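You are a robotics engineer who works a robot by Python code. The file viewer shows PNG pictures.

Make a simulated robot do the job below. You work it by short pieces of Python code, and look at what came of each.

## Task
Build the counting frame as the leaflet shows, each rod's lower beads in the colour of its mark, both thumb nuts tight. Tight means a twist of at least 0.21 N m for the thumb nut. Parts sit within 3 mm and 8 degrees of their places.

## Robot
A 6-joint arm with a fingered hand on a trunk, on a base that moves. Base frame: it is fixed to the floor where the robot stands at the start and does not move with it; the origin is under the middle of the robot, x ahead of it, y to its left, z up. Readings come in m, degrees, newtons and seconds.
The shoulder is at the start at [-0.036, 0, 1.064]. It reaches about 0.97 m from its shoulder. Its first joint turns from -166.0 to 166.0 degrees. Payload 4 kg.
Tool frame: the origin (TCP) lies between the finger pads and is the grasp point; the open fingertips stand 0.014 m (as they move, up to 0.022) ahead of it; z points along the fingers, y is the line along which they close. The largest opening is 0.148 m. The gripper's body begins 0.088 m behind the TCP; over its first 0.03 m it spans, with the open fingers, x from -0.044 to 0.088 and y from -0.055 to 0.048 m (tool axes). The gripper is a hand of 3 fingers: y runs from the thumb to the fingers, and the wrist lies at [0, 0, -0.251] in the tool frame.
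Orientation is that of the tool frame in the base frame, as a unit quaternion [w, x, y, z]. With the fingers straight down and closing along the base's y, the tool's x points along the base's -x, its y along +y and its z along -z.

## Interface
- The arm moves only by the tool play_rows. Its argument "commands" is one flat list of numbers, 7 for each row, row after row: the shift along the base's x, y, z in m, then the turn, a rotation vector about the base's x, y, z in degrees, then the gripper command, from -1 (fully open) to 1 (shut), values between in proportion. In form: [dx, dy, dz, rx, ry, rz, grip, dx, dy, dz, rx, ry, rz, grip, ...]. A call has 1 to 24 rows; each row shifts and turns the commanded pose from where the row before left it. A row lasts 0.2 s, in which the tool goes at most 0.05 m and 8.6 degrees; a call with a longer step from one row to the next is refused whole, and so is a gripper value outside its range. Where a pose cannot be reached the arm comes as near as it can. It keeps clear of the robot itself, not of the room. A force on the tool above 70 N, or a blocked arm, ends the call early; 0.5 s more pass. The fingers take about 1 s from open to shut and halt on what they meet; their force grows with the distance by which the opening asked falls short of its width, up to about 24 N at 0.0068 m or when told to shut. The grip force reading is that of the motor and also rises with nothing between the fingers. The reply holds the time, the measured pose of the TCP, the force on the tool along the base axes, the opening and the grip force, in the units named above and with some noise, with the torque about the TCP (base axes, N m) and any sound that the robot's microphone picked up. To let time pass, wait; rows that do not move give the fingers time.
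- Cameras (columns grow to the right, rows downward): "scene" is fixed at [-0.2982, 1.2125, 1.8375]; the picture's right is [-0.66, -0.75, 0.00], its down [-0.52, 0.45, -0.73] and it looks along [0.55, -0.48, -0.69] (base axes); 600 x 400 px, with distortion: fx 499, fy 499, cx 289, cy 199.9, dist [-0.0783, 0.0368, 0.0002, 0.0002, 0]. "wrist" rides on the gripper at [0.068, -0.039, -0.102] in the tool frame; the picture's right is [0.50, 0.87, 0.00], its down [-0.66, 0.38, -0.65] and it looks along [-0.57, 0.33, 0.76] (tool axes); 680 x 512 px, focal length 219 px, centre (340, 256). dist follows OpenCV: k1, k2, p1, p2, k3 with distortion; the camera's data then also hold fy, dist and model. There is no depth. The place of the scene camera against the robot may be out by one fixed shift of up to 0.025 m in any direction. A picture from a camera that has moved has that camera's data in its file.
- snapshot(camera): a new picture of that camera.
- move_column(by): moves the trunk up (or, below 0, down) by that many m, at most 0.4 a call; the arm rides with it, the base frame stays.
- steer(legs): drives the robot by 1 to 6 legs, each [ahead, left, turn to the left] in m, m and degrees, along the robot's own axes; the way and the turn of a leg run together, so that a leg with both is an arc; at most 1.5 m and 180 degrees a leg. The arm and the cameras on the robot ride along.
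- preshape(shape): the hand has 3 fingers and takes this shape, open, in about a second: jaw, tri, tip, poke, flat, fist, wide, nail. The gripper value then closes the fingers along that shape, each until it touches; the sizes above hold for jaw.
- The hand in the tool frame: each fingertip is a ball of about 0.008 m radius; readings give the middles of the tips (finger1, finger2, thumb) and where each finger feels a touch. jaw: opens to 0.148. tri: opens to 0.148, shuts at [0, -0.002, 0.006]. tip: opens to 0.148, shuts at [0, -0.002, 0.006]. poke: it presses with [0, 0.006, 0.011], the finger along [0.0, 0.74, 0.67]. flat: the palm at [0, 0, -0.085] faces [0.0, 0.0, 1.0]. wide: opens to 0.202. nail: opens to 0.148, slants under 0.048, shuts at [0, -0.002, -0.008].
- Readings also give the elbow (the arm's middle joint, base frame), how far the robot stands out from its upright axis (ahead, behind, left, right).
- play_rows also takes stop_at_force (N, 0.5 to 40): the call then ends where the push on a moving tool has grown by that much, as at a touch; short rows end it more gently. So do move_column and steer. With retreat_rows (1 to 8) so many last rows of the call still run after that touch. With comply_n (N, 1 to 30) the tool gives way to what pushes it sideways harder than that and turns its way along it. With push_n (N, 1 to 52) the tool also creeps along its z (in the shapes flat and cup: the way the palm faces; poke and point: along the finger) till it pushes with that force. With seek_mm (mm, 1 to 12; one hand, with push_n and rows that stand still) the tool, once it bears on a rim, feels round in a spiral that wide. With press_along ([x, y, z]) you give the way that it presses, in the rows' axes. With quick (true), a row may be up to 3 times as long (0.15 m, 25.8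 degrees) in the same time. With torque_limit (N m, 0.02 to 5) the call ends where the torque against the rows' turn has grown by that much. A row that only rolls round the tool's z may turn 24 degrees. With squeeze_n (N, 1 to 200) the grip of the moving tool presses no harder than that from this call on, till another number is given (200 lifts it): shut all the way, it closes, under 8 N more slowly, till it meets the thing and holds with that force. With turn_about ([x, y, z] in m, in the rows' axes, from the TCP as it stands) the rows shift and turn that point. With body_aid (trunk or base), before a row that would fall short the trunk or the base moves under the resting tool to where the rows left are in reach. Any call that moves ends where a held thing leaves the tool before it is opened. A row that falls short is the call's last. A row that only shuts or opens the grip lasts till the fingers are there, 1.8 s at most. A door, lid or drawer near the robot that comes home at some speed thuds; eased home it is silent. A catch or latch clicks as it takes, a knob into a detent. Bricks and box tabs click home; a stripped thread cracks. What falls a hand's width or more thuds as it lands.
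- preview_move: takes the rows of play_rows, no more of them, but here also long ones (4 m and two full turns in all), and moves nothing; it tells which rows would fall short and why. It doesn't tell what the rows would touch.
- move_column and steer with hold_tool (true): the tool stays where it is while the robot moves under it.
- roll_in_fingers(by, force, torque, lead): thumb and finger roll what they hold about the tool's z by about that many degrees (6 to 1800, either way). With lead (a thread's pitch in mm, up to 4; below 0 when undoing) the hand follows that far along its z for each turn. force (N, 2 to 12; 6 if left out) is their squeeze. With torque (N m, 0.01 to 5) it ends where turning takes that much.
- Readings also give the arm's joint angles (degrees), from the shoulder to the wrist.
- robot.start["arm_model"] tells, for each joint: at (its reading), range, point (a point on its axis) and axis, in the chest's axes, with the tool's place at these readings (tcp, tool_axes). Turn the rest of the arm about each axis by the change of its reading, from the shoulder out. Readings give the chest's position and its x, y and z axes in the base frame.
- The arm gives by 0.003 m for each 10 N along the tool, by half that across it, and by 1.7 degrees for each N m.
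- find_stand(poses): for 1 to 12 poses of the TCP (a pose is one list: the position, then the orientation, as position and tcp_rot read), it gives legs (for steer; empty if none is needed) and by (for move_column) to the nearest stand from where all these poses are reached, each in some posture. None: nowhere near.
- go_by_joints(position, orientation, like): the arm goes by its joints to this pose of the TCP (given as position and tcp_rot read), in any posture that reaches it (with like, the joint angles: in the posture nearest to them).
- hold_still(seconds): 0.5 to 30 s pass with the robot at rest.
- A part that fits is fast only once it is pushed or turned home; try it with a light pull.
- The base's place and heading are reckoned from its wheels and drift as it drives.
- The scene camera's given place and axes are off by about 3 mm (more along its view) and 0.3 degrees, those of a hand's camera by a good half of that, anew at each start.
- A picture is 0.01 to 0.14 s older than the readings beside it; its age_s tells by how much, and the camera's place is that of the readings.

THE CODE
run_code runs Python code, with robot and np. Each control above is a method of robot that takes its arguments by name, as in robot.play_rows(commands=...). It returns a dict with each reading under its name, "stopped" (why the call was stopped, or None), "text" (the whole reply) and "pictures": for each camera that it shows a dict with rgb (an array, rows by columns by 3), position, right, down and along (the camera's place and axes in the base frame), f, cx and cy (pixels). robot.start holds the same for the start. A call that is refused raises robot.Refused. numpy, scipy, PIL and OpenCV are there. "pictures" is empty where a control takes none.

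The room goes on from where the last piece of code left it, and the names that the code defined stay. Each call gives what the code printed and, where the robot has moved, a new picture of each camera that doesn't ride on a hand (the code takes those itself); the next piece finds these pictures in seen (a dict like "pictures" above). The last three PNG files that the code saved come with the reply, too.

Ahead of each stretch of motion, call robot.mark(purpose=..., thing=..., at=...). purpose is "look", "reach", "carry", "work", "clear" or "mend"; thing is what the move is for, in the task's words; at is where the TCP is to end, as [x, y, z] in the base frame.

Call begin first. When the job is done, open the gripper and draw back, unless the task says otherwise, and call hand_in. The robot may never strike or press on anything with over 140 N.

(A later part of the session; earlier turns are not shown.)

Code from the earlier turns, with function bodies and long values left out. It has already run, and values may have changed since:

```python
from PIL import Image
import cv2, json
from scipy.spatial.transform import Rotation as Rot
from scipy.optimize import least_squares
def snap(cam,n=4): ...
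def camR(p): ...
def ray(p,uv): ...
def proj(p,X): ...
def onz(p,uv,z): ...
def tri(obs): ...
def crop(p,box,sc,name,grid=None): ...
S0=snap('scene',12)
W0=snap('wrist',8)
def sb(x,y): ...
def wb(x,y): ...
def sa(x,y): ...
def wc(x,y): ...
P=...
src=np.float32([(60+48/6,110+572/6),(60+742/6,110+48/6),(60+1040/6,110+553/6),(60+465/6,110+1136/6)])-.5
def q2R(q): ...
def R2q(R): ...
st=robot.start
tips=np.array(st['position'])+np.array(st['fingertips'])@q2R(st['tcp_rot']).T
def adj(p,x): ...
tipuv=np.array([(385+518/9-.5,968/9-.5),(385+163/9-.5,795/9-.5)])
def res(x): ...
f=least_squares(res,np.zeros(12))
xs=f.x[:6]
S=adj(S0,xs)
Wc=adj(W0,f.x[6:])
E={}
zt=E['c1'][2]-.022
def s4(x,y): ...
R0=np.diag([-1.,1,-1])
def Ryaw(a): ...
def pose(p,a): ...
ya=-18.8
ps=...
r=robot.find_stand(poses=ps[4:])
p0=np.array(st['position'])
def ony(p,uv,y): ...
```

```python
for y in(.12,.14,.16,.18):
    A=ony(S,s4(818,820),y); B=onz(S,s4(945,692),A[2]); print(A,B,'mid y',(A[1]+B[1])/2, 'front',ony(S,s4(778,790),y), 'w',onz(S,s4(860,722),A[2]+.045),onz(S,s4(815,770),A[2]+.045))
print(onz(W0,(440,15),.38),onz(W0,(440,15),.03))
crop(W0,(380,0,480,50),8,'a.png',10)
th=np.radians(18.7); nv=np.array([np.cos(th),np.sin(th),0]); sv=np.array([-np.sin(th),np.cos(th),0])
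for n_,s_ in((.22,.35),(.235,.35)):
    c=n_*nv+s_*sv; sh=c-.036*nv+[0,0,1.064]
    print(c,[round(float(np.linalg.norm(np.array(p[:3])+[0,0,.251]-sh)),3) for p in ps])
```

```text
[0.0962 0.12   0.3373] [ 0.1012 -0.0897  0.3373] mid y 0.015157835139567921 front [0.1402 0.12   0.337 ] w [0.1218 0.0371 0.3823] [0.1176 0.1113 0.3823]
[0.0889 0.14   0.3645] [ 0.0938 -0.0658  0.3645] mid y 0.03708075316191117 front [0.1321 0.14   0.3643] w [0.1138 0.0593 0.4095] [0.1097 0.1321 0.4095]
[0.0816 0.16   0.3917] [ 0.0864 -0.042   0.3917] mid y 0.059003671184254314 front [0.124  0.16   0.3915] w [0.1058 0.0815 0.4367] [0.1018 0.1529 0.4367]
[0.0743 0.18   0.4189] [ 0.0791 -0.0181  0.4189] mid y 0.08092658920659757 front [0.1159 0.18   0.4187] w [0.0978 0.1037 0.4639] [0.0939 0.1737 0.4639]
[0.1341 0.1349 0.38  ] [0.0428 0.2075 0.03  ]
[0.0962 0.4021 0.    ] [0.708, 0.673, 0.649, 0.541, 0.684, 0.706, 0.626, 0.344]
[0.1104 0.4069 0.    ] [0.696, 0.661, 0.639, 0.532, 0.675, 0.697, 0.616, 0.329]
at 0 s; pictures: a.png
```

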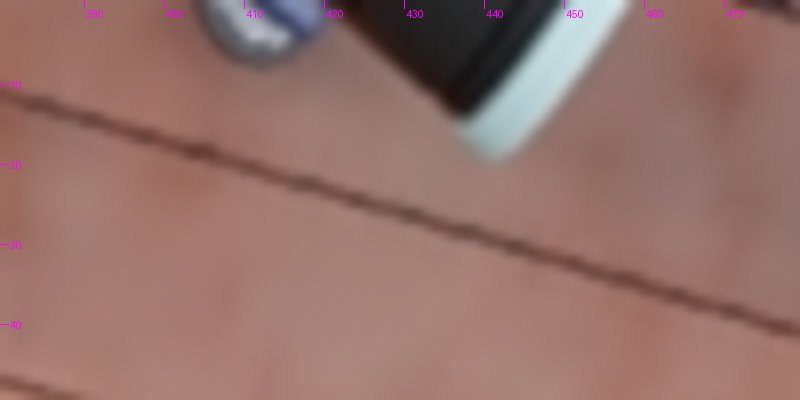

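```python
c=.24*nv+.35*sv
al=Rot.from_euler('z',-th/2).apply(c-[-.0015,-.0007,0])/(np.sin(th/2)/(th/2)); print(c,al)
robot.mark(purpose='reach',thing='red bead',at=[float(v) for v in c+Rot.from_euler('z',th).apply(p0)])
r=robot.steer(legs=[[float(al[0]),float(al[1]),18.6]]); print(r['text'])
W1=snap('wrist',6); Image.fromarray(W1['rgb']).resize((1360,1024),Image.BICUBIC).save('w.png'); print(W1['position'])
```

```text
[0.1151 0.4085 0.    ] [0.1824 0.3865 0.    ]
time_s: 9.0
position: [0.4771, 0.4051, 1.0285]
tcp_rot: [0.0, -0.122, 0.992, 0.0]
force: [-0.2, 0.4, 1.0]
moment: [0.05, 0.02, -0.01]
width: 0.1477
gripper_force: 0.0
shape: jaw
fingertips: [[0.0709, 0.041, 0.0059], [-0.0703, 0.0408, 0.0059], [-0.0001, -0.0816, 0.0063]]
joint angles: [-2.7, 2.2, 0.0, 108.4, -0.6, 59.4, -87.1]
elbow: [0.1752, 0.3126, 1.4205]
trunk travel left (down, up): [-0.217, 0.1]
robot x, y, heading: [0.0964, 0.2885, 14.1]
stands out: [0.48, 0.305, 0.364, 0.26]
chest position: [0.032, 0.276, 1.0687]
chest axes: [[0.9555, 0.2393, -0.1725], [-0.2429, 0.97, -0.0002], [0.1672, 0.0421, 0.985]]
stops so far: 1
stopped in leg 1: the robot was blocked (base on something outside, ahead, 0.04 m up); the commanded pose is now the measured one
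[0.4219 0.3497 1.1315]
at 9 s; pictures: scene, w.png
```

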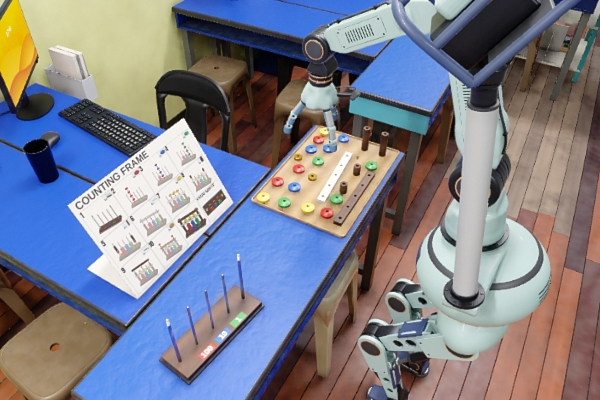

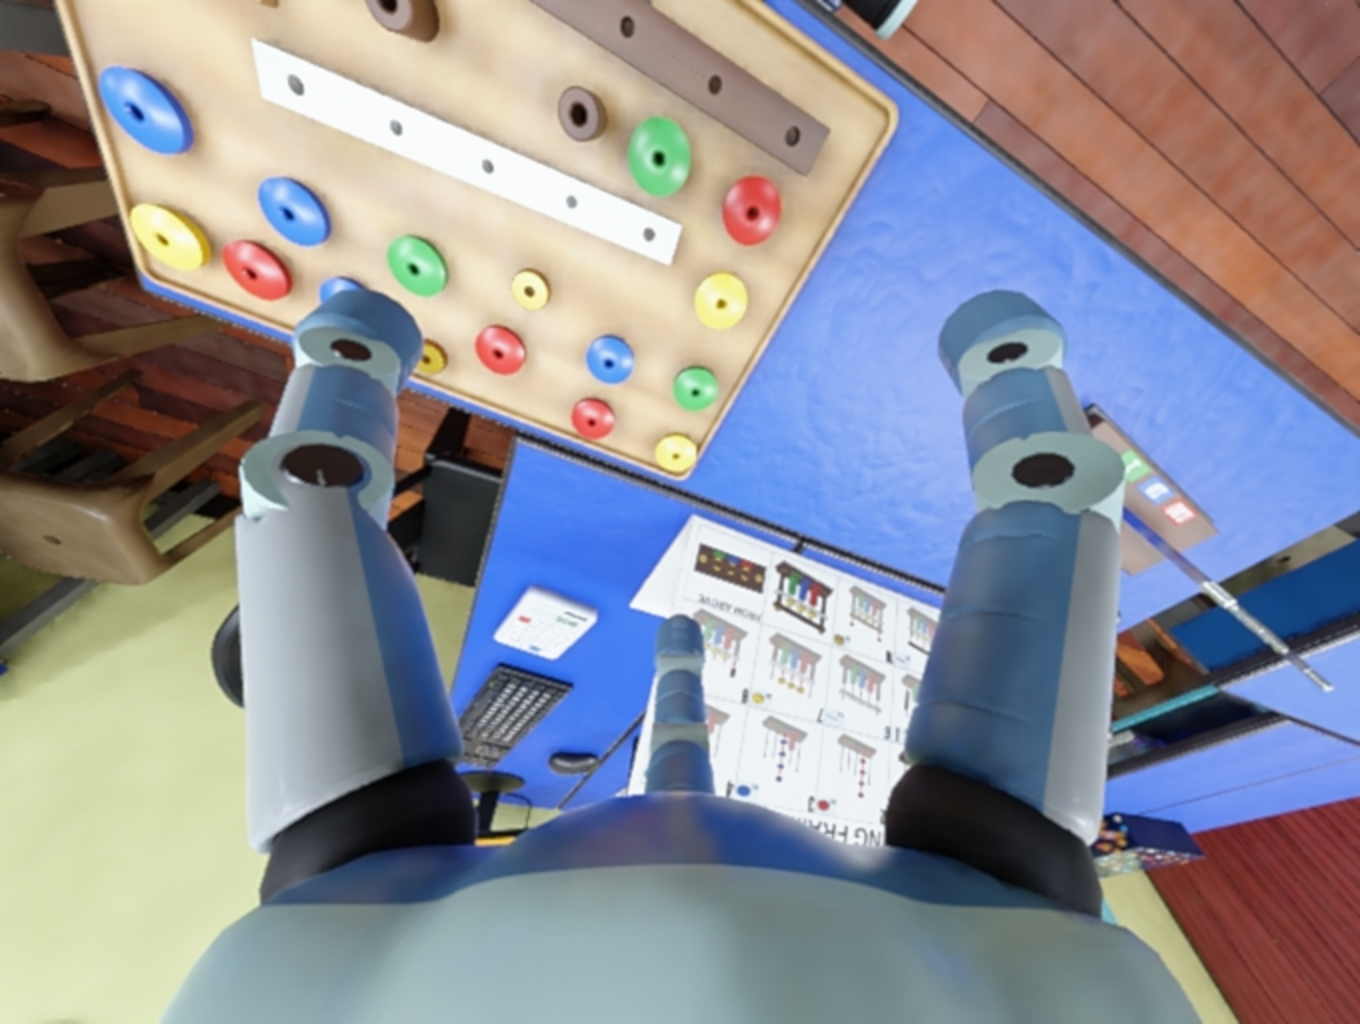

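```python
S1=snap('scene',8)
a=Image.fromarray(S0['rgb']).crop((290,220,400,400)).resize((550,900),Image.BICUBIC); b=Image.fromarray(S1['rgb']).crop((290,220,400,400)).resize((550,900),Image.BICUBIC)
o=Image.new('RGB',(1100,900)); o.paste(a,(0,0)); o.paste(b,(550,0)); o.save('a.png')
last=r
def yaw_of(q):
    M=q2R(q)@R0.T; return np.degrees(np.arctan2(M[1,0],M[0,0]))
def pv(p,a=ya):
    t=robot.preview_move(commands=[float(v) for v in np.array(p)-last['position']]+[0,0,float(a-yaw_of(last['tcp_rot'])),0])['text']; return t.split('\n')[0]
for nm,p in dict(Y1=[.719,.133,.757],R1=[.70,.185,.757],red=[.302,.968,.96],red2=[.302,.968,.85],blue=[.312,.914,.96],green=[.323,.859,.96],far=[.291,1.022,1.02],far2=[.291,1.022,.98]).items(): print(nm,pv(p))
for x in np.arange(.68,.80,.02): print(round(x,2),pv(np.array([.0964,.2885,.757])+x*np.array([np.cos(.246),np.sin(.246),0])))
for nm,pp in dict(a=[[.70,.185,.757],[.302,.968,.96],[.647,.114,.757]],b=[[.719,.133,.757],[.323,.859,.96]],c=[[.719,.133,.757],[.302,.968,.96]],d=[[.5625,.0946,.83],[.291,1.022,1.02]],e=[[.6775,.3034,.757],[.291,1.022,1.0]]).items():
    print(nm,robot.find_stand(poses=[pose(p,ya) for p in pp])['text'].replace('\n',' '))
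```

```text
Y1 every row is in reach
R1 every row is in reach
red would fall short: row 1 (row 1: the arm is stretched; short by 0.022 m and 1.0 degrees; the last pose is in reach with the trunk moved by 0.1 m; with body_aid the robot looks for a place from which the rows are in reach)
red2 would fall short: row 1 (row 1: the arm is stretched; short by 0.003 m and 0.0 degrees; the last pose is in reach with the trunk moved by 0.05 m; with body_aid the robot looks for a place from which the rows are in reach)
blue every row is in reach
green every row is in reach
far would fall short: row 1 (row 1: the arm is stretched; short by 0.099 m and 5.0 degrees; no clear posture reaches the last pose from here; it does with the base 0.141 m ahead and 0.141 to the left; it does with the tool turned by [28.0, -10.0, 0.0] degrees about the base axes; with body_aid the robot looks for a place from which the rows are in reach)
far2 would fall short: row 1 (row 1: the arm is stretched; short by 0.087 m and 5.0 degrees; no clear posture reaches the last pose from here; it does with the base 0.141 m ahead and 0.141 to the left; it does with the tool turned by [28.0, -10.0, 0.0] degrees about the base axes; with body_aid the robot looks for a place from which the rows are in reach)
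0.68 every row is in reach
0.7 would fall short: row 1 (row 1: the arm is stretched; short by 0.018 m and 1.0 degrees; the last pose is in reach with the trunk moved by 0.1 m; with body_aid the robot looks for a place from which the rows are in reach)
0.72 would fall short: row 1 (row 1: the arm is stretched; short by 0.043 m and 3.0 degrees; no clear posture reaches the last pose from here; it does with the base 0.1 m ahead and 0.0 to the left; it does with the tool turned by [13.0, -27.0, 0.0] degrees about the base axes; with body_aid the robot looks for a place from which the rows are in reach)
0.74 would fall short: row 1 (row 1: the arm is stretched; short by 0.066 m and 5.0 degrees; no clear posture reaches the last pose from here; it does with the base 0.1 m ahead and 0.0 to the left and the trunk moved by -0.15; it does with the tool turned by [13.0, -27.0, 0.0] degrees about the base axes; with body_aid the robot looks for a place from which the rows are in reach)
0.76 would fall short: row 1 (row 1: the arm is stretched; short by 0.09 m and 6.0 degrees; no clear posture reaches the last pose from here; it does with the base 0.2 m ahead and 0.0 to the left; with body_aid the robot looks for a place from which the rows are in reach)
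0.78 would fall short: row 1 (row 1: the arm is stretched; short by 0.111 m and 8.0 degrees; no clear posture reaches the last pose from here; it does with the base 0.2 m ahead and 0.0 to the left; with body_aid the robot looks for a place from which the rows are in reach)
a legs: None by: None
b legs: [] by: 0.1
c legs: None by: None
d legs: [[-0.075, 0.15, 0.0]] by: 0.1
e legs: None by: None
at 9 s; pictures: scene, a.png
```

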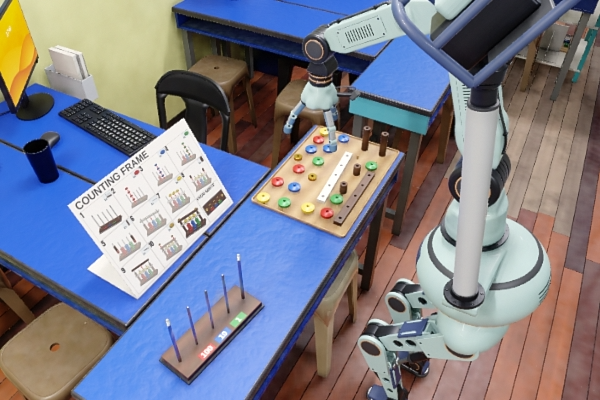

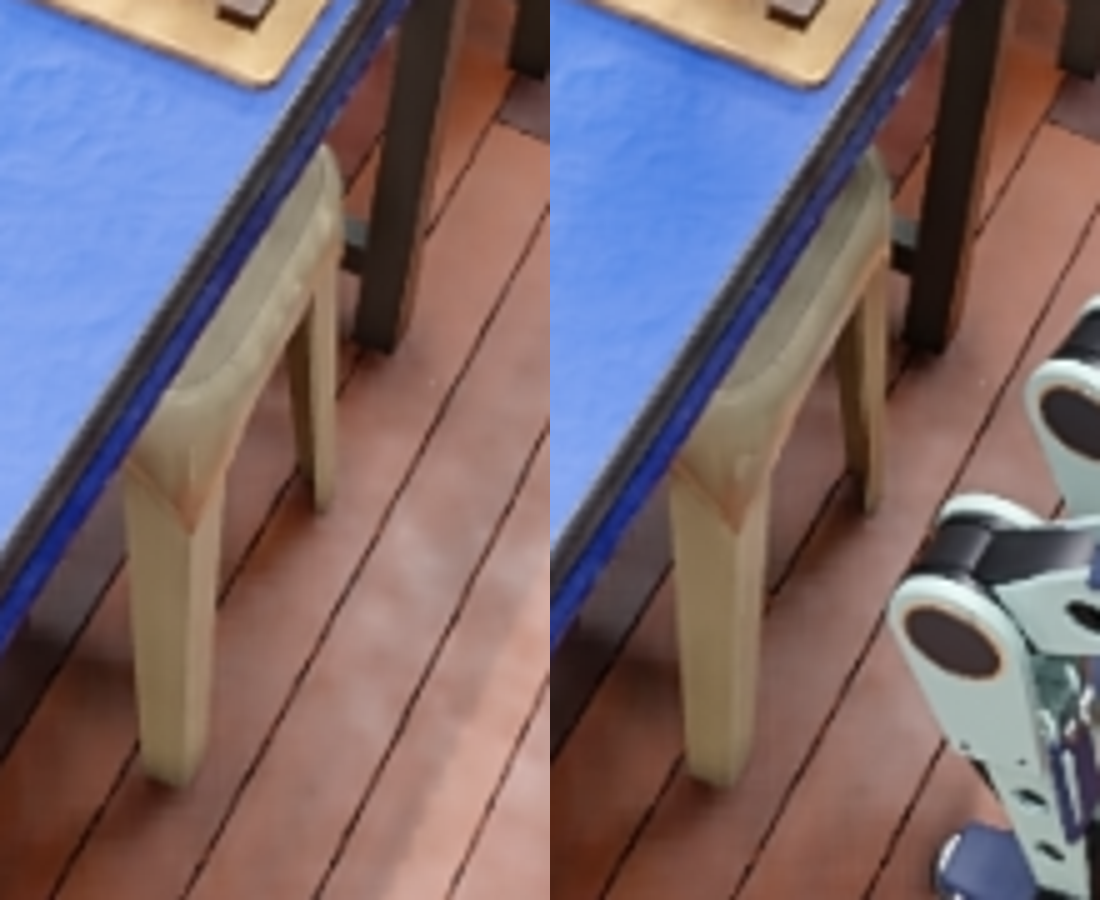

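```python
robot.mark(purpose='reach',thing='red bead',at=last['position'])
last=robot.move_column(by=0.1,hold_tool=True); print(last['text'])
def shoulder(r): return np.array(r['chest position'])+0.03*np.array(r['chest axes'][0])
sh=shoulder(last); print(sh, sh@nv, sh@sv)
W2=snap('wrist',6)
o1={'B1':(139,112),'Y1':(163,240),'R1':(251,273),'B2':(289,213),'G1':(414,268),'N2':(529,291),'R2':(498,352),'B4':(609,363),'R3':(591,422),'G2':(696,390),'Y2':(676,455),'G3':(659,158),'S2':(579,115),'W1':(296,85),'W2':(396,127),'W3':(488,165),'W4':(572,202),'W5':(649,234),'T3':(628,26)}
def res(x):
    w=adj(W1,x); return np.concatenate([proj(w,E[k])[0]-(np.array(v)/2-.5) for k,v in o1.items()])
f=least_squares(res,np.zeros(6)); print(f.x,np.abs(f.fun).max())
for k,v in o1.items(): print(k,onz(W1,np.array(v)/2-.5,E[k][2])-E[k])
Image.fromarray(W2['rgb']).resize((1360,1024),Image.BICUBIC).save('w.png')
```

```text
time_s: 11.3
position: [0.4759, 0.4051, 1.0288]
tcp_rot: [0.0, -0.122, 0.993, 0.0]
force: [0.9, 0.0, 0.3]
moment: [-0.03, -0.04, 0.02]
width: 0.1477
gripper_force: 0.0
shape: jaw
fingertips: [[0.0709, 0.041, 0.0059], [-0.0703, 0.0408, 0.0059], [-0.0001, -0.0816, 0.0063]]
joint angles: [-2.6, 13.2, 0.0, 121.5, -0.3, 41.2, -87.2]
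elbow: [0.2322, 0.331, 1.513]
trunk travel left (down, up): [-0.317, 0.0]
robot x, y, heading: [0.0955, 0.2886, 14.2]
stands out: [0.479, 0.26, 0.364, 0.26]
chest position: [0.0593, 0.2823, 1.1697]
chest axes: [[0.9678, 0.2417, -0.0707], [-0.2423, 0.9702, 0.0], [0.0686, 0.0171, 0.9975]]
stops so far: 1
[0.0883 0.2896 1.1676] 0.17650468471149086 0.24594465522124528
[ 0.0021  0.0105 -0.0008 -0.0004  0.0019 -0.0028] 1.1625660422626254
B1 [-0.0006 -0.0101  0.    ]
Y1 [ 0.0015 -0.0096  0.    ]
R1 [ 0.0014 -0.0114  0.    ]
B2 [-0.0017 -0.0104  0.    ]
G1 [-0.0007 -0.01    0.    ]
N2 [-0.0004 -0.0099  0.    ]
R2 [-0.0013 -0.0104  0.    ]
B4 [-0.0007 -0.0093  0.    ]
R3 [ 0.0004 -0.0098  0.    ]
G2 [-0.0028 -0.01    0.    ]
Y2 [-0.0016 -0.0095  0.    ]
G3 [-0.001  -0.0102  0.    ]
S2 [-0.0006 -0.0101  0.    ]
W1 [-0.0003 -0.0104  0.    ]
W2 [-0.0009 -0.0112  0.    ]
W3 [-0.0017 -0.0097  0.    ]
W4 [-0.0016 -0.0098  0.    ]
W5 [-0.0013 -0.0101  0.    ]
T3 [-0.0015 -0.0107  0.    ]
at 11 s; pictures: scene, w.png
```

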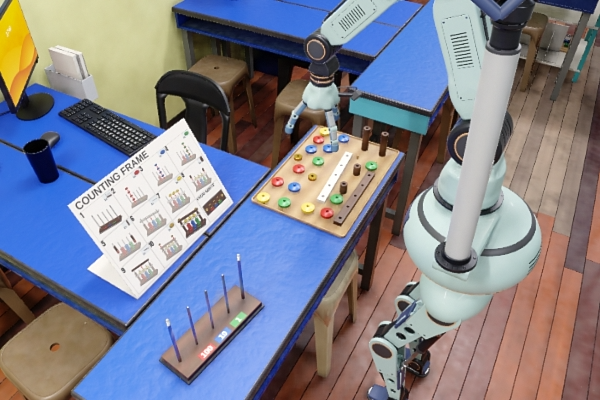

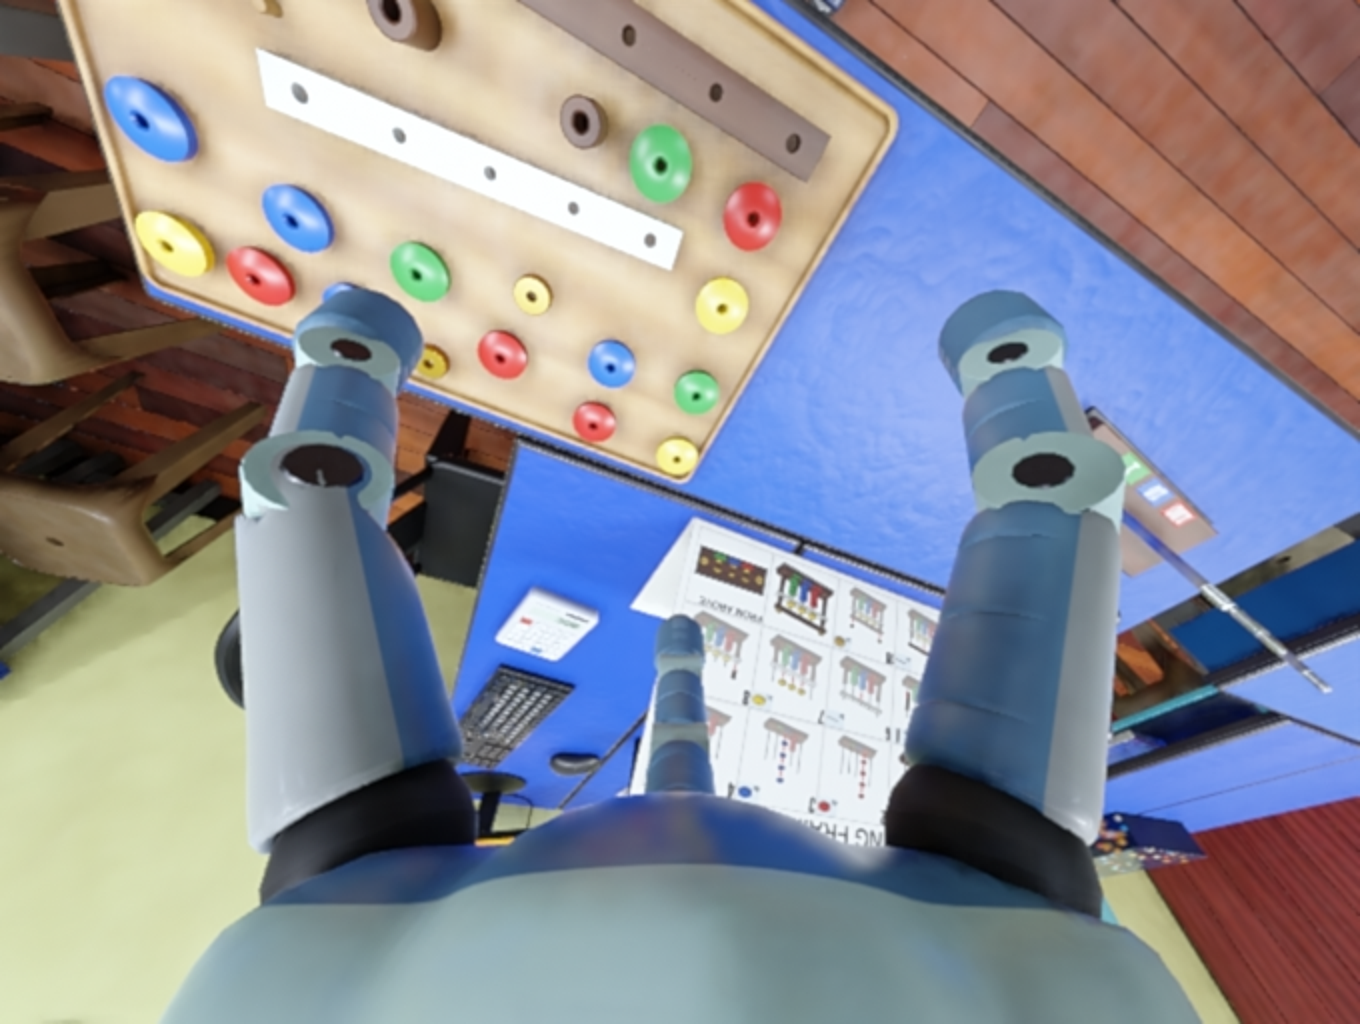

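```python
robot.mark(purpose='reach',thing='red bead',at=[0.434,0.481,1.029])
last=robot.steer(legs=[[-0.022,0.082,0]]); print(last['text'])
W3=snap('wrist',6); S2=snap('scene',8)
Image.fromarray(W3['rgb']).resize((1360,1024),Image.BICUBIC).save('w.png')
sh=shoulder(last); print(sh, sh@nv, sh@sv)
for i in range(4):
    w=robot.snapshot(camera='wrist')['pictures']['wrist']; print(w['position'],w['along'])
```

```text
time_s: 13.0
position: [0.4361, 0.4806, 1.03]
tcp_rot: [0.0, -0.122, 0.992, 0.0]
force: [-0.1, -0.6, 0.1]
moment: [-0.03, -0.01, -0.01]
width: 0.1477
gripper_force: 0.1
shape: jaw
fingertips: [[0.0709, 0.041, 0.0059], [-0.0703, 0.0408, 0.0059], [-0.0001, -0.0816, 0.0063]]
joint angles: [-2.6, 13.2, 0.0, 121.4, -0.3, 41.3, -87.2]
elbow: [0.1939, 0.4053, 1.5156]
trunk travel left (down, up): [-0.315, 0.002]
robot x, y, heading: [0.054, 0.3642, 14.1]
stands out: [0.479, 0.26, 0.365, 0.26]
chest position: [0.0199, 0.3563, 1.1698]
chest axes: [[0.9673, 0.2437, -0.071], [-0.2443, 0.9697, -0.0003], [0.0687, 0.0176, 0.9975]]
stops so far: 1
[0.0489 0.3636 1.1677] 0.16291498969690632 0.32873200941505065
[0.3793 0.4268 1.1308] [ 0.468   0.4553 -0.7575]
[0.3793 0.4268 1.1308] [ 0.468   0.4553 -0.7575]
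[0.3793 0.4268 1.1308] [ 0.468   0.4553 -0.7575]
[0.3793 0.4268 1.1308] [ 0.468   0.4553 -0.7575]
at 13 s; pictures: scene, w.png
```

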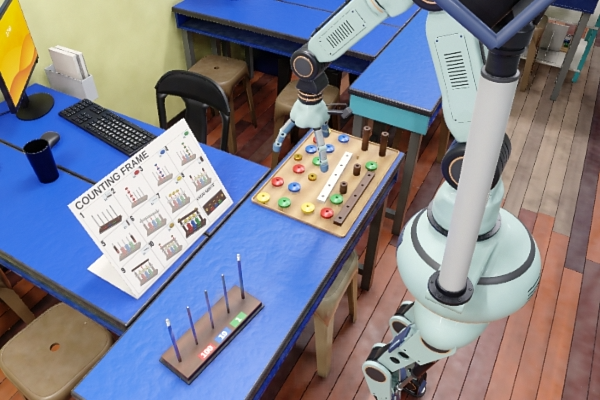

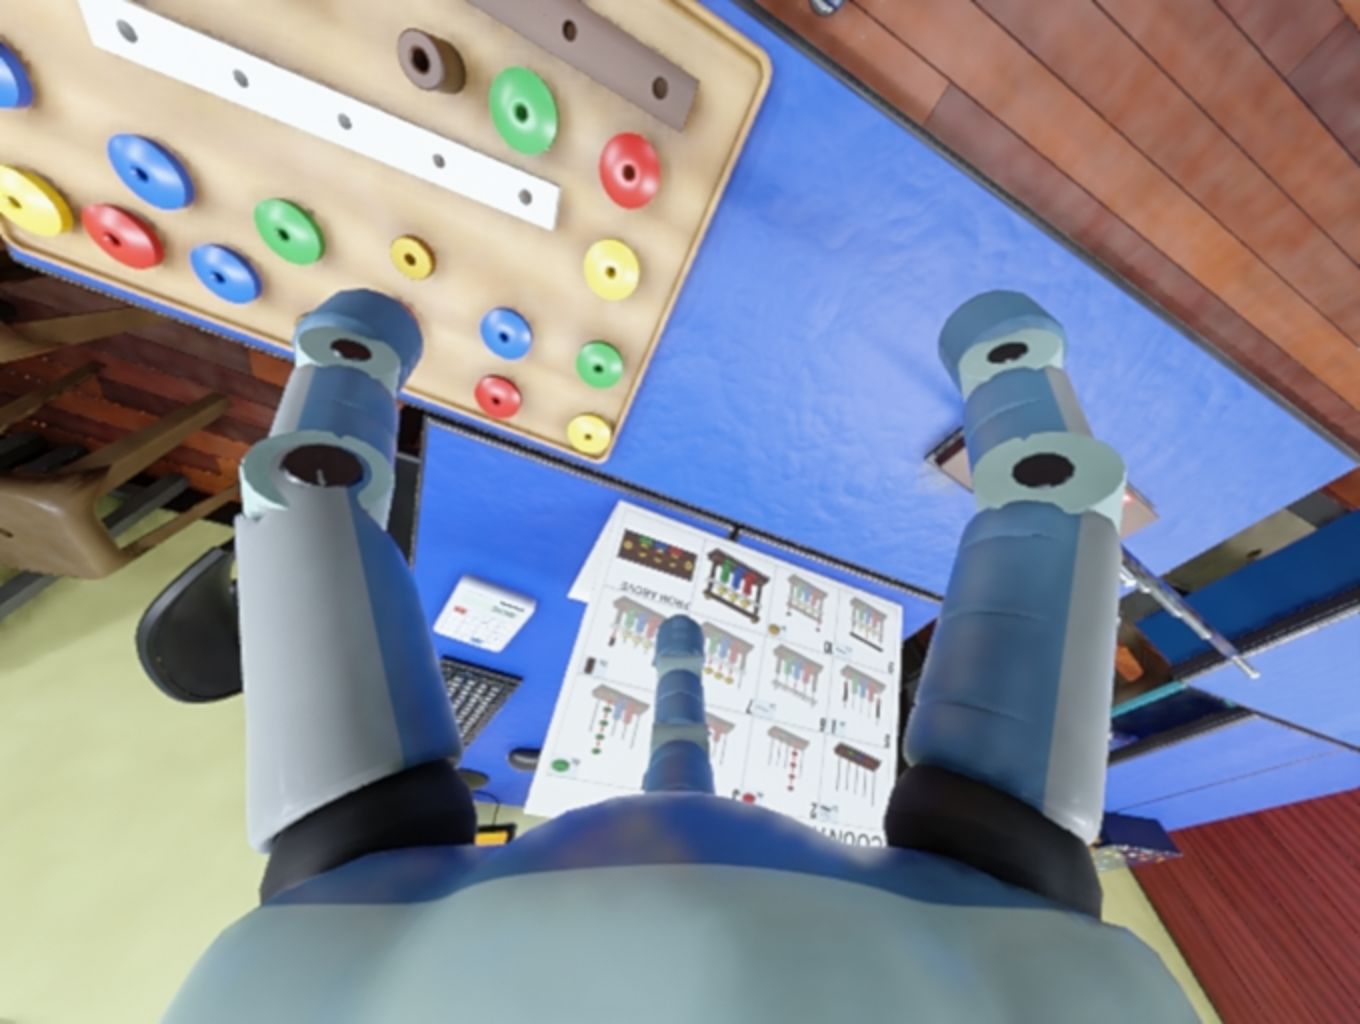

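```python
from scipy import ndimage as ndi
def darkspot(p,uv,rad=5,it=3):
    g=p['rgb'].astype(float).max(2); u,v=uv
    for i in range(it):
        x0,y0=int(round(u)),int(round(v))
        if x0<rad+1 or y0<rad+1 or x0>678-rad or y0>510-rad: return None
        yy,xx=np.mgrid[y0-rad:y0+rad+1,x0-rad:x0+rad+1]; a=g[yy,xx]; m=(xx-u)**2+(yy-v)**2<=rad**2
        lo=a[m].min(); hi=np.percentile(a[m],70); w=np.clip((lo+.65*(hi-lo)-a)/(.4*(hi-lo)+1e-6),0,1)*m
        u,v=(w*xx).sum()/w.sum(),(w*yy).sum()/w.sum()
    return np.array([u,v])
E['R4']=onz(S,sb(609,674),.7685);E['Y3']=onz(S,sb(473,638),.7685);E['T4']=onz(S,sb(754,640),.7665);E['T5']=onz(S,sb(701,719),.7665)
keys=['Y1','R1','B1','B2','B3','G1','N2','R3','B4','Y2','G2','G3','S2','W1','W2','W3','W4','W5','T4','T5','R4','Y3']
OB=[]
for w,skip in((W1,['B3']),(W2,['B3']),(W3,['B1'])):
    off=np.array([.001,.010,0,0,0,0.]); 
    for it in range(2):
        ww=adj(w,off); o={k:darkspot(w,proj(ww,E[k])[0]) for k in keys if k not in skip}; o={k:v for k,v in o.items() if v is not None}
        f=least_squares(lambda x:np.concatenate([proj(adj(w,x),E[k])[0]-v for k,v in o.items()]),off,loss='soft_l1',f_scale=.5); off=f.x
    print(off,np.abs(f.fun).mean(),w['position'],w['along']); OB.append(o)
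# relative pose with common structure
X1={k:onz(W1,v,E[k][2]) for k,v in OB[0].items()}
for w,o in zip((W2,W3),OB[1:]):
    ks=[k for k in o if k in X1]
    f=least_squares(lambda x:np.concatenate([proj(adj(w,x),X1[k])[0]-o[k] for k in ks]),np.zeros(6),loss='soft_l1',f_scale=.3); print(f.x,np.abs(f.fun).mean())
    f=least_squares(lambda x:np.concatenate([proj(adj(w,np.r_[x,0,0,0]),X1[k])[0]-o[k] for k in ks]),np.zeros(3),loss='soft_l1',f_scale=.3); print(f.x,np.abs(f.fun).mean())
crop(W3,(170,0,400,150),6,'a.png',10)
im=Image.fromarray(W3['rgb']).crop((255,240,465,430)).rotate(180).resize((1260,1140),Image.LANCZOS); im.save('b.png')
```

```text
[ 0.0028  0.0105 -0.0018 -0.0022  0.0039 -0.0026] 0.3203162543814435 [0.4219 0.3497 1.1315] [ 0.4691  0.4555 -0.7566]
[ 0.0023  0.0078 -0.0027 -0.0016  0.0038 -0.0029] 0.3089348511111609 [0.4197 0.3492 1.1313] [ 0.4709  0.4553 -0.7556]
[ 0.0038  0.0085 -0.0002 -0.0016  0.0046 -0.0036] 0.4257084901445081 [0.3793 0.4268 1.1308] [ 0.468   0.4553 -0.7575]
[-0.0002 -0.0028 -0.0008  0.0007  0.0005 -0.0002] 0.09551064881950194
[-0.0004 -0.0025 -0.001 ] 0.09551840403185809
[ 0.0001 -0.0028  0.0011  0.0028 -0.0012  0.0003] 0.18522173131368666
[ 0.0006 -0.0018  0.0007] 0.19917744296813483
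at 13 s; pictures: a.png, b.png
```

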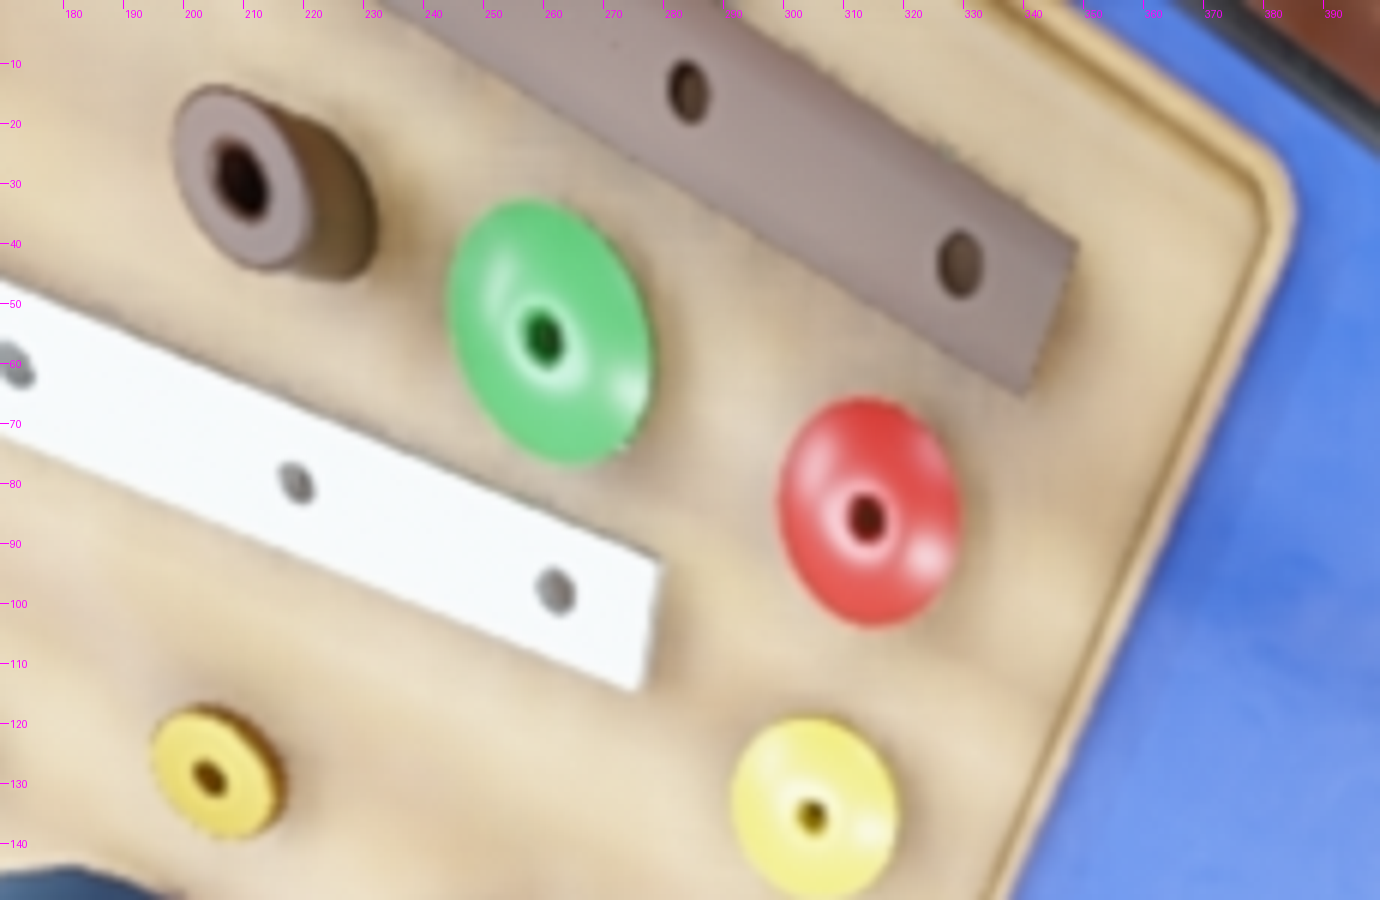

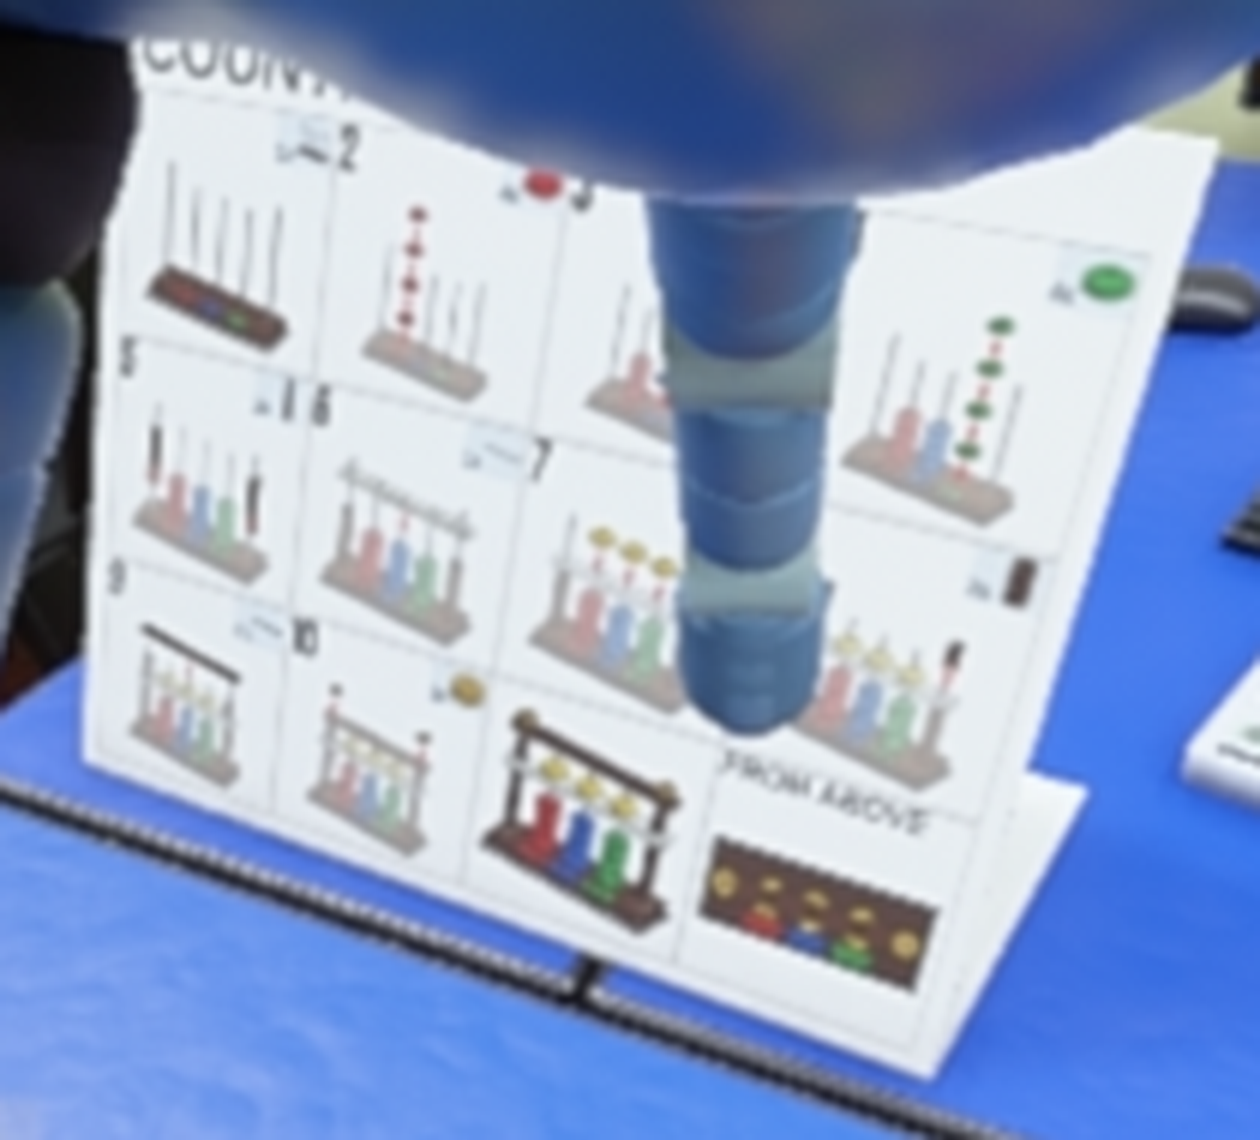

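```python
def ortho(p,x0,x1,y0,y1,z,res=.0005):
    xs_=np.arange(x1,x0,-res); ys_=np.arange(y1,y0,-res)
    Y,X=np.meshgrid(ys_,xs_); uv=proj(p,np.c_[X.ravel(),Y.ravel(),np.full(X.size,z)]).reshape(X.shape+(2,)).astype(np.float32)
    return cv2.remap(p['rgb'],uv[...,0],uv[...,1],cv2.INTER_CUBIC)
# bundle: W0 (own frame), W1..W3, scene, expressed in the frame of W3
obs0={k:np.array(b) for k,(a,b) in P.items()}; obsS={k:np.array(a) for k,(a,b) in P.items()}
obsS.update(R4=np.array(sb(609,674)),Y3=np.array(sb(473,638)),T4=np.array(sb(754,640)),T5=np.array(sb(701,719)))
ks=list(E); 
def unpack(x): return {k:x[3*i:3*i+3] for i,k in enumerate(ks)},x[3*len(ks):]
def camfix(p,t,rc):
    q=dict(p); q['position']=p['position']+t; R=camR(p)@Rot.from_rotvec(rc).as_matrix(); q['right'],q['down'],q['along']=R.T; return q
def rigid(p,x):
    q=dict(p); R=Rot.from_rotvec([0,0,x[3]]).as_matrix(); q['position']=R@p['position']+x[:3]
    for k in('right','down','along'): q[k]=R@p[k]
    return q
def cams(y):
    rc=y[:3]
    return [rigid(adj(S0,y[3:9]),y[9:13]),rigid(camfix(W0,0,rc),y[9:13]),camfix(W1,y[13:16],rc),camfix(W2,y[16:19],rc),camfix(W3,0,rc)]
def res(x):
    X,y=unpack(x); r=[]
    for c,o,s in zip(cams(y),[obsS,obs0]+OB,(.3,.3,.2,.2,.2)):
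        kk=list(o); r+=list(((proj(c,np.array([X[k] for k in kk]))-np.array([o[k] for k in kk]))/s).ravel())
    r+=list(((proj(adj(S0,y[3:9]),tips[:2])-tipuv)/.7).ravel())
    r+=list(y[:3]/.003)+list(y[3:6]/.015)+list(y[6:9]/.004)+list(y[9:13]/[.02,.02,.001,.01])+list(y[13:19]/np.array([.003,.003,.001]*2))
    return r
f=least_squares(res,np.r_[np.concatenate([E[k]-[.003,.008,0] for k in ks]),np.zeros(3),xs,-.003,-.008,0,0,np.zeros(6)],loss='soft_l1')
M,y=unpack(f.x); print(y,f.cost); C=cams(y)
for k in ks: print(k,M[k])
Image.fromarray(ortho(C[2],.3,.8,0,.6,.76)).save('a.png'); Image.fromarray(ortho(C[1],.3,.8,0,.6,.754)).save('b.png')
```

```text
[-0.0011  0.0011 -0.0017 -0.0035  0.002  -0.0146  0.0028  0.0009 -0.0065 -0.0007 -0.0112  0.0004  0.0056 -0.0006  0.0021 -0.0007 -0.001  -0.0004
 -0.0016] 34.431295576553865
Y1 [0.72   0.1271 0.7681]
R1 [0.7009 0.1776 0.7683]
B1 [0.6466 0.1066 0.7685]
B2 [0.6401 0.1874 0.7686]
B3 [0.6778 0.236  0.7682]
N1 [0.6768 0.2971 0.7634]
G1 [0.6135 0.263  0.7682]
R2 [0.6267 0.3394 0.7684]
N2 [0.5687 0.3321 0.7639]
R3 [0.6249 0.4341 0.7674]
B4 [0.5689 0.4106 0.7681]
Y2 [0.5963 0.5154 0.7687]
G2 [0.536  0.4814 0.7693]
G3 [0.4396 0.3501 0.7696]
G4 [0.4774 0.1472 0.7693]
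L1 [0.5628 0.0871 0.8418]
L2 [0.5005 0.0662 0.8421]
S1 [0.4893 0.2066 0.7875]
S2 [0.4564 0.3037 0.7877]
W1 [0.5676 0.1706 0.763 ]
W2 [0.5444 0.2214 0.7638]
W3 [0.5215 0.2721 0.764 ]
W4 [0.499  0.3225 0.7637]
W5 [0.4761 0.3733 0.7637]
T1 [0.4466 0.1934 0.7667]
T2 [0.4282 0.2458 0.7669]
T3 [0.4096 0.2989 0.7662]
rod0b [0.3309 0.7984 0.7729]
rod1b [0.3198 0.8527 0.7735]
rod2b [0.3086 0.9073 0.7735]
rod3b [0.2976 0.9613 0.7739]
c1 [0.2918 0.7698 0.7712]
c2 [0.3775 0.7869 0.7716]
R4 [0.4163 0.4154 0.7689]
Y3 [0.4706 0.4433 0.7683]
T4 [0.3914 0.3505 0.7684]
T5 [0.3729 0.4038 0.7685]
at 13 s; pictures: a.png, b.png
```

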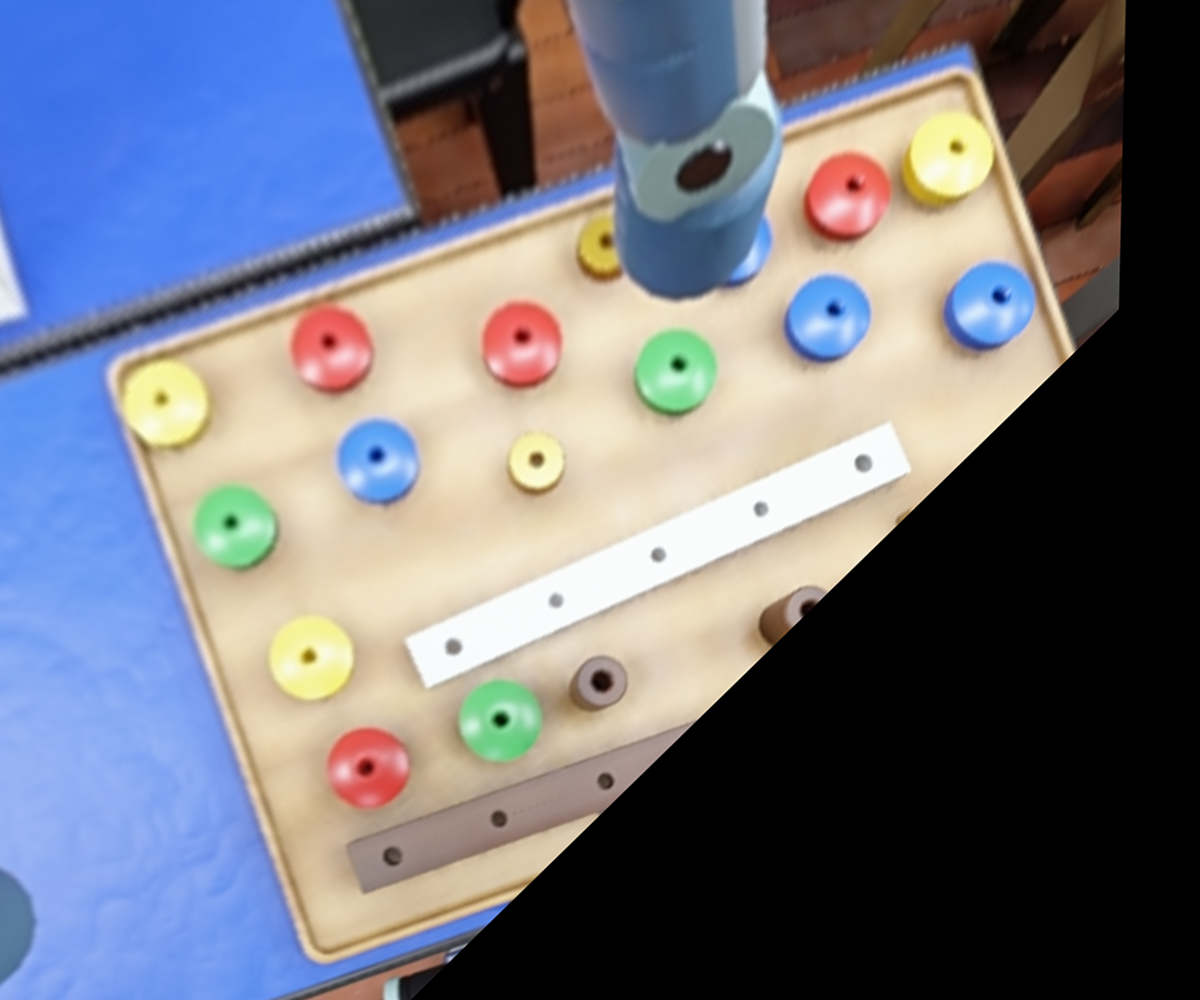

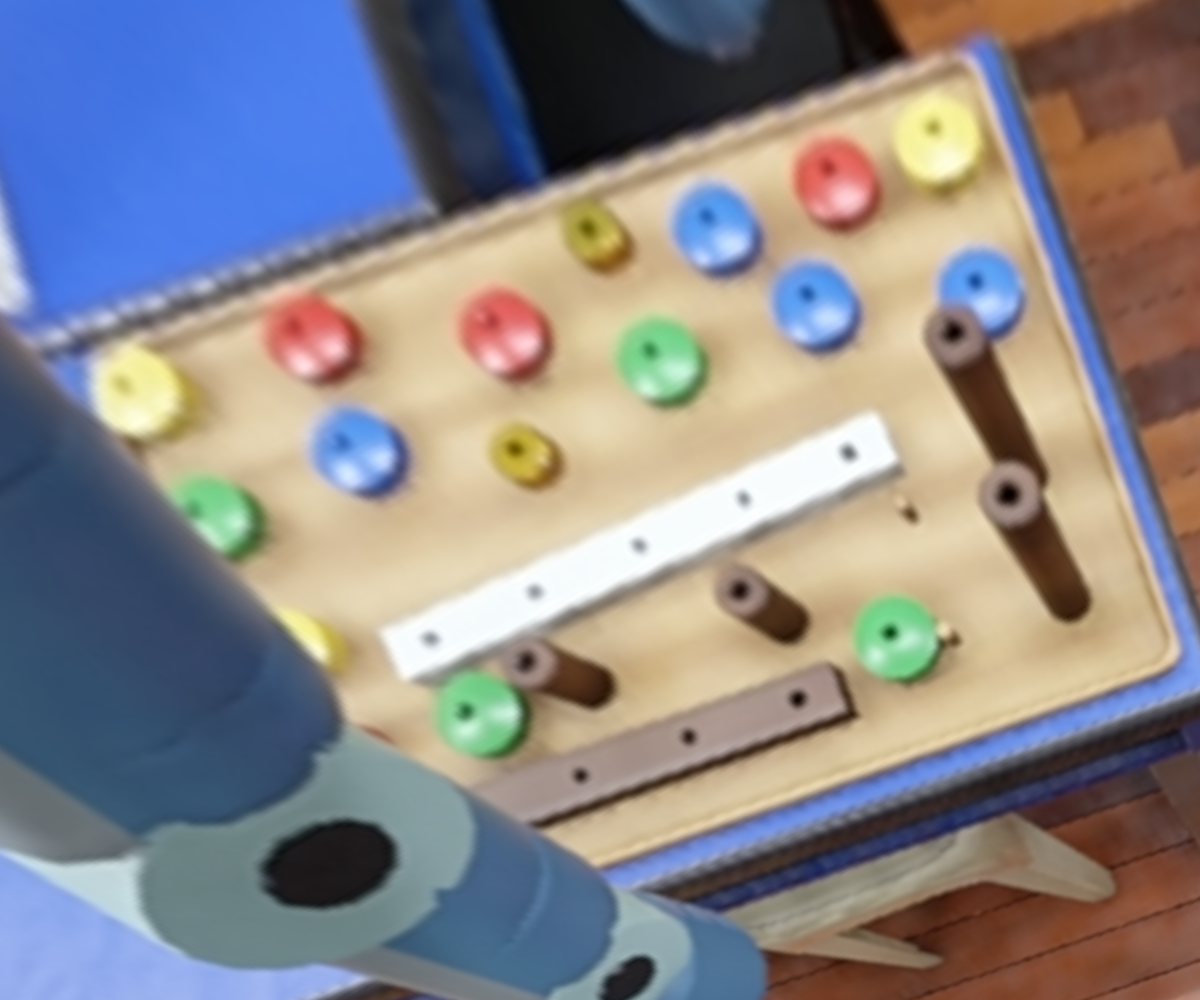

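```python
def oa(c,r): return np.array([.8-r*.0005,.6-c*.0005])
M['P1']=np.r_[oa(910,515),.765]; M['P2']=np.r_[oa(953,640),.765]
RIM=[oa(122,372),oa(962,78),oa(1166,655),oa(325,945)]  # inner corners
left=set(['R1','R2','R3','R4','B1','B2','B3','B4','G1','G2','G3','G4','Y1','Y2','Y3','L1','L2','S1','S2','N1','N2','W','T'])
def segd(p,a,b):
    t=np.clip((p-a)@(b-a)/((b-a)@(b-a)),0,1); return np.linalg.norm(p-a-t*(b-a))
def boxd(p,a,b,hl,hw):
    c=(a+b)/2; u=(b-a)/np.linalg.norm(b-a); d=np.abs([(p-c)@u,(p-c)@[-u[1],u[0]]])-[hl,hw]; return np.linalg.norm(np.maximum(d,0))+min(d.max(),0)
def clear(p,left,skip):
    o={}
    for k in left:
        if k==skip: continue
        if k=='W': o[k]=boxd(p,M['W1'][:2],M['W5'][:2],.131,.014)
        elif k=='T': o[k]=boxd(p,M['T1'][:2],M['T5'][:2],.131,.014)
        else: o[k]=np.linalg.norm(p-M[k][:2])-{'L':.02,'S':.014,'N':.014}.get(k[0],.021)
    for k in('P1','P2'): o[k]=np.linalg.norm(p-M[k][:2])-.003
    o['rim']=min(segd(p,RIM[i],RIM[(i+1)%4])*(1 if cv2.pointPolygonTest(np.float32(RIM),(float(p[0]),float(p[1])),False)>0 else -1) for i in range(4))
    k=min(o,key=o.get); return o[k]-.009,k
FD=np.array([[.866,.5,0],[-.866,.5,0],[0,-1,0]])
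def yawclear(k,a,left,rr):
    return min(clear(M[k][:2]+(Ryaw(a)@d)[:2]*r_,left,k) for d in FD for r_ in rr)
L=set(left)
for k in ['R3','R4','R2','R1','B4','B3','B2','B1','G2','G1','G3','G4','L2','L1','W','Y3','Y2','Y1','S2','S1','T','N2','N1']:
    if k not in'WT':
        rr={'L':(.02,.028),'S':(.02,.028),'N':(.022,.03)}.get(k[0],(.029,.035))
        print(k,' '.join(f"{a}:{yawclear(k,a,L,rr)[0]*1000:.0f}{yawclear(k,a,L,rr)[1]}" for a in range(-80,41,10)))
    L.remove(k)
```

```text
R3 -80:-7rim -70:-4B4 -60:-7rim -50:-329rim -40:-337rim -30:-342rim -20:-347rim -10:-352rim 0:-358rim 10:-364rim 20:-369rim 30:-374rim 40:-7rim
R4 -80:-13T -70:-13T -60:-13T -50:-11T -40:-8T -30:-5T -20:-1Y3 -10:-3Y3 0:-4Y3 10:-5T 20:-9T 30:-11T 40:-13T
R2 -80:1N2 -70:3N2 -60:7N2 -50:12N2 -40:14rim -30:12rim -20:10rim -10:10rim 0:11rim 10:9N2 20:4N2 30:1N2 40:1N2
R1 -80:-6Y1 -70:-1Y1 -60:3B3 -50:-1B3 -40:-2rim -30:-5rim -20:-6rim -10:-7rim 0:-6rim 10:-9Y1 20:-11Y1 30:-10Y1 40:-6Y1
B4 -80:29G2 -70:23G2 -60:19G2 -50:15G2 -40:13G2 -30:13G2 -20:15G2 -10:19G2 0:21N2 10:22N2 20:24N2 30:28N2 40:29G2
B3 -80:8N1 -70:5N1 -60:2B2 -50:-2B2 -40:-3B2 -30:-3B2 -20:-4rim -10:-4rim 0:-3rim 10:-2rim 20:1rim 30:4rim 40:8N1
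B2 -80:16W -70:15W -60:15W -50:16G1 -40:15G1 -30:16G1 -20:19G1 -10:18B1 0:16B1 10:16B1 20:18B1 30:18W 40:16W
B1 -80:-460rim -70:-458rim -60:-454rim -50:-5rim -40:-0rim -30:-5rim -20:-454rim -10:-458rim 0:-460rim 10:-462rim 20:-462rim 30:-462rim 40:-460rim
G2 -80:-8rim -70:-456rim -60:-459rim -50:-460rim -40:-461rim -30:-460rim -20:-458rim -10:-456rim 0:-7rim 10:-3rim 20:2rim 30:-3rim 40:-8rim
G1 -80:23W -70:22W -60:22W -50:23W -40:25W -30:21N1 -20:17N1 -10:15N1 0:14N1 10:15N1 20:18N1 30:23N1 40:23W
G3 -80:-12T -70:-13T -60:-12T -50:-11T -40:-9W -30:-12W -20:-14W -10:-15W 0:-15W 10:-14W 20:-12W 30:-11T 40:-12T
G4 -80:3rim -70:3S1 -60:2T -50:-4T -40:-10T -30:-9T -20:-7T -10:-5T 0:-6P2 10:-7P2 20:-4P2 30:-0P2 40:3rim
L2 -80:2rim -70:4rim -60:6rim -50:7rim -40:10rim -30:10rim -20:6rim -10:4rim 0:2rim 10:0rim 20:0rim 30:0rim 40:2rim
L1 -80:1rim -70:3rim -60:6rim -50:9rim -40:13rim -30:9rim -20:5rim -10:3rim 0:1rim 10:-1rim 20:-1rim 30:-1rim 40:1rim
Y3 -80:6rim -70:3rim -60:0rim -50:-1rim -40:-2rim -30:-1rim -20:0rim -10:3rim 0:7rim 10:11rim 20:16rim 30:11rim 40:6rim
Y2 -80:-465rim -70:-468rim -60:-471rim -50:-472rim -40:-473rim -30:-472rim -20:-470rim -10:-468rim 0:-464rim 10:-460rim 20:-455rim 30:-460rim 40:-465rim
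Y1 -80:-465rim -70:-463rim -60:-459rim -50:-455rim -40:-5rim -30:-455rim -20:-460rim -10:-463rim 0:-466rim 10:-467rim 20:-468rim 30:-467rim 40:-465rim
S2 -80:-5T -70:-5T -60:-5T -50:-3T -40:-1T -30:1T -20:5T -10:8T 0:4T 10:1T 20:-2T 30:-4T 40:-5T
S1 -80:-6T -70:-6T -60:-6T -50:-4T -40:-2T -30:1T -20:5T -10:7T 0:3T 10:0T 20:-3T 30:-5T 40:-6T
N2 -80:67N1 -70:64N1 -60:62N1 -50:61N1 -40:61N1 -30:63N1 -20:65N1 -10:69N1 0:73rim 10:74rim 20:75N1 30:71N1 40:67N1
N1 -80:-7rim -70:-4rim -60:-8rim -50:-317rim -40:-320rim -30:-322rim -20:-323rim -10:-323rim 0:-323rim 10:-321rim 20:-319rim 30:-316rim 40:-7rim
at 13 s; pictures: none, as the robot has not moved
```

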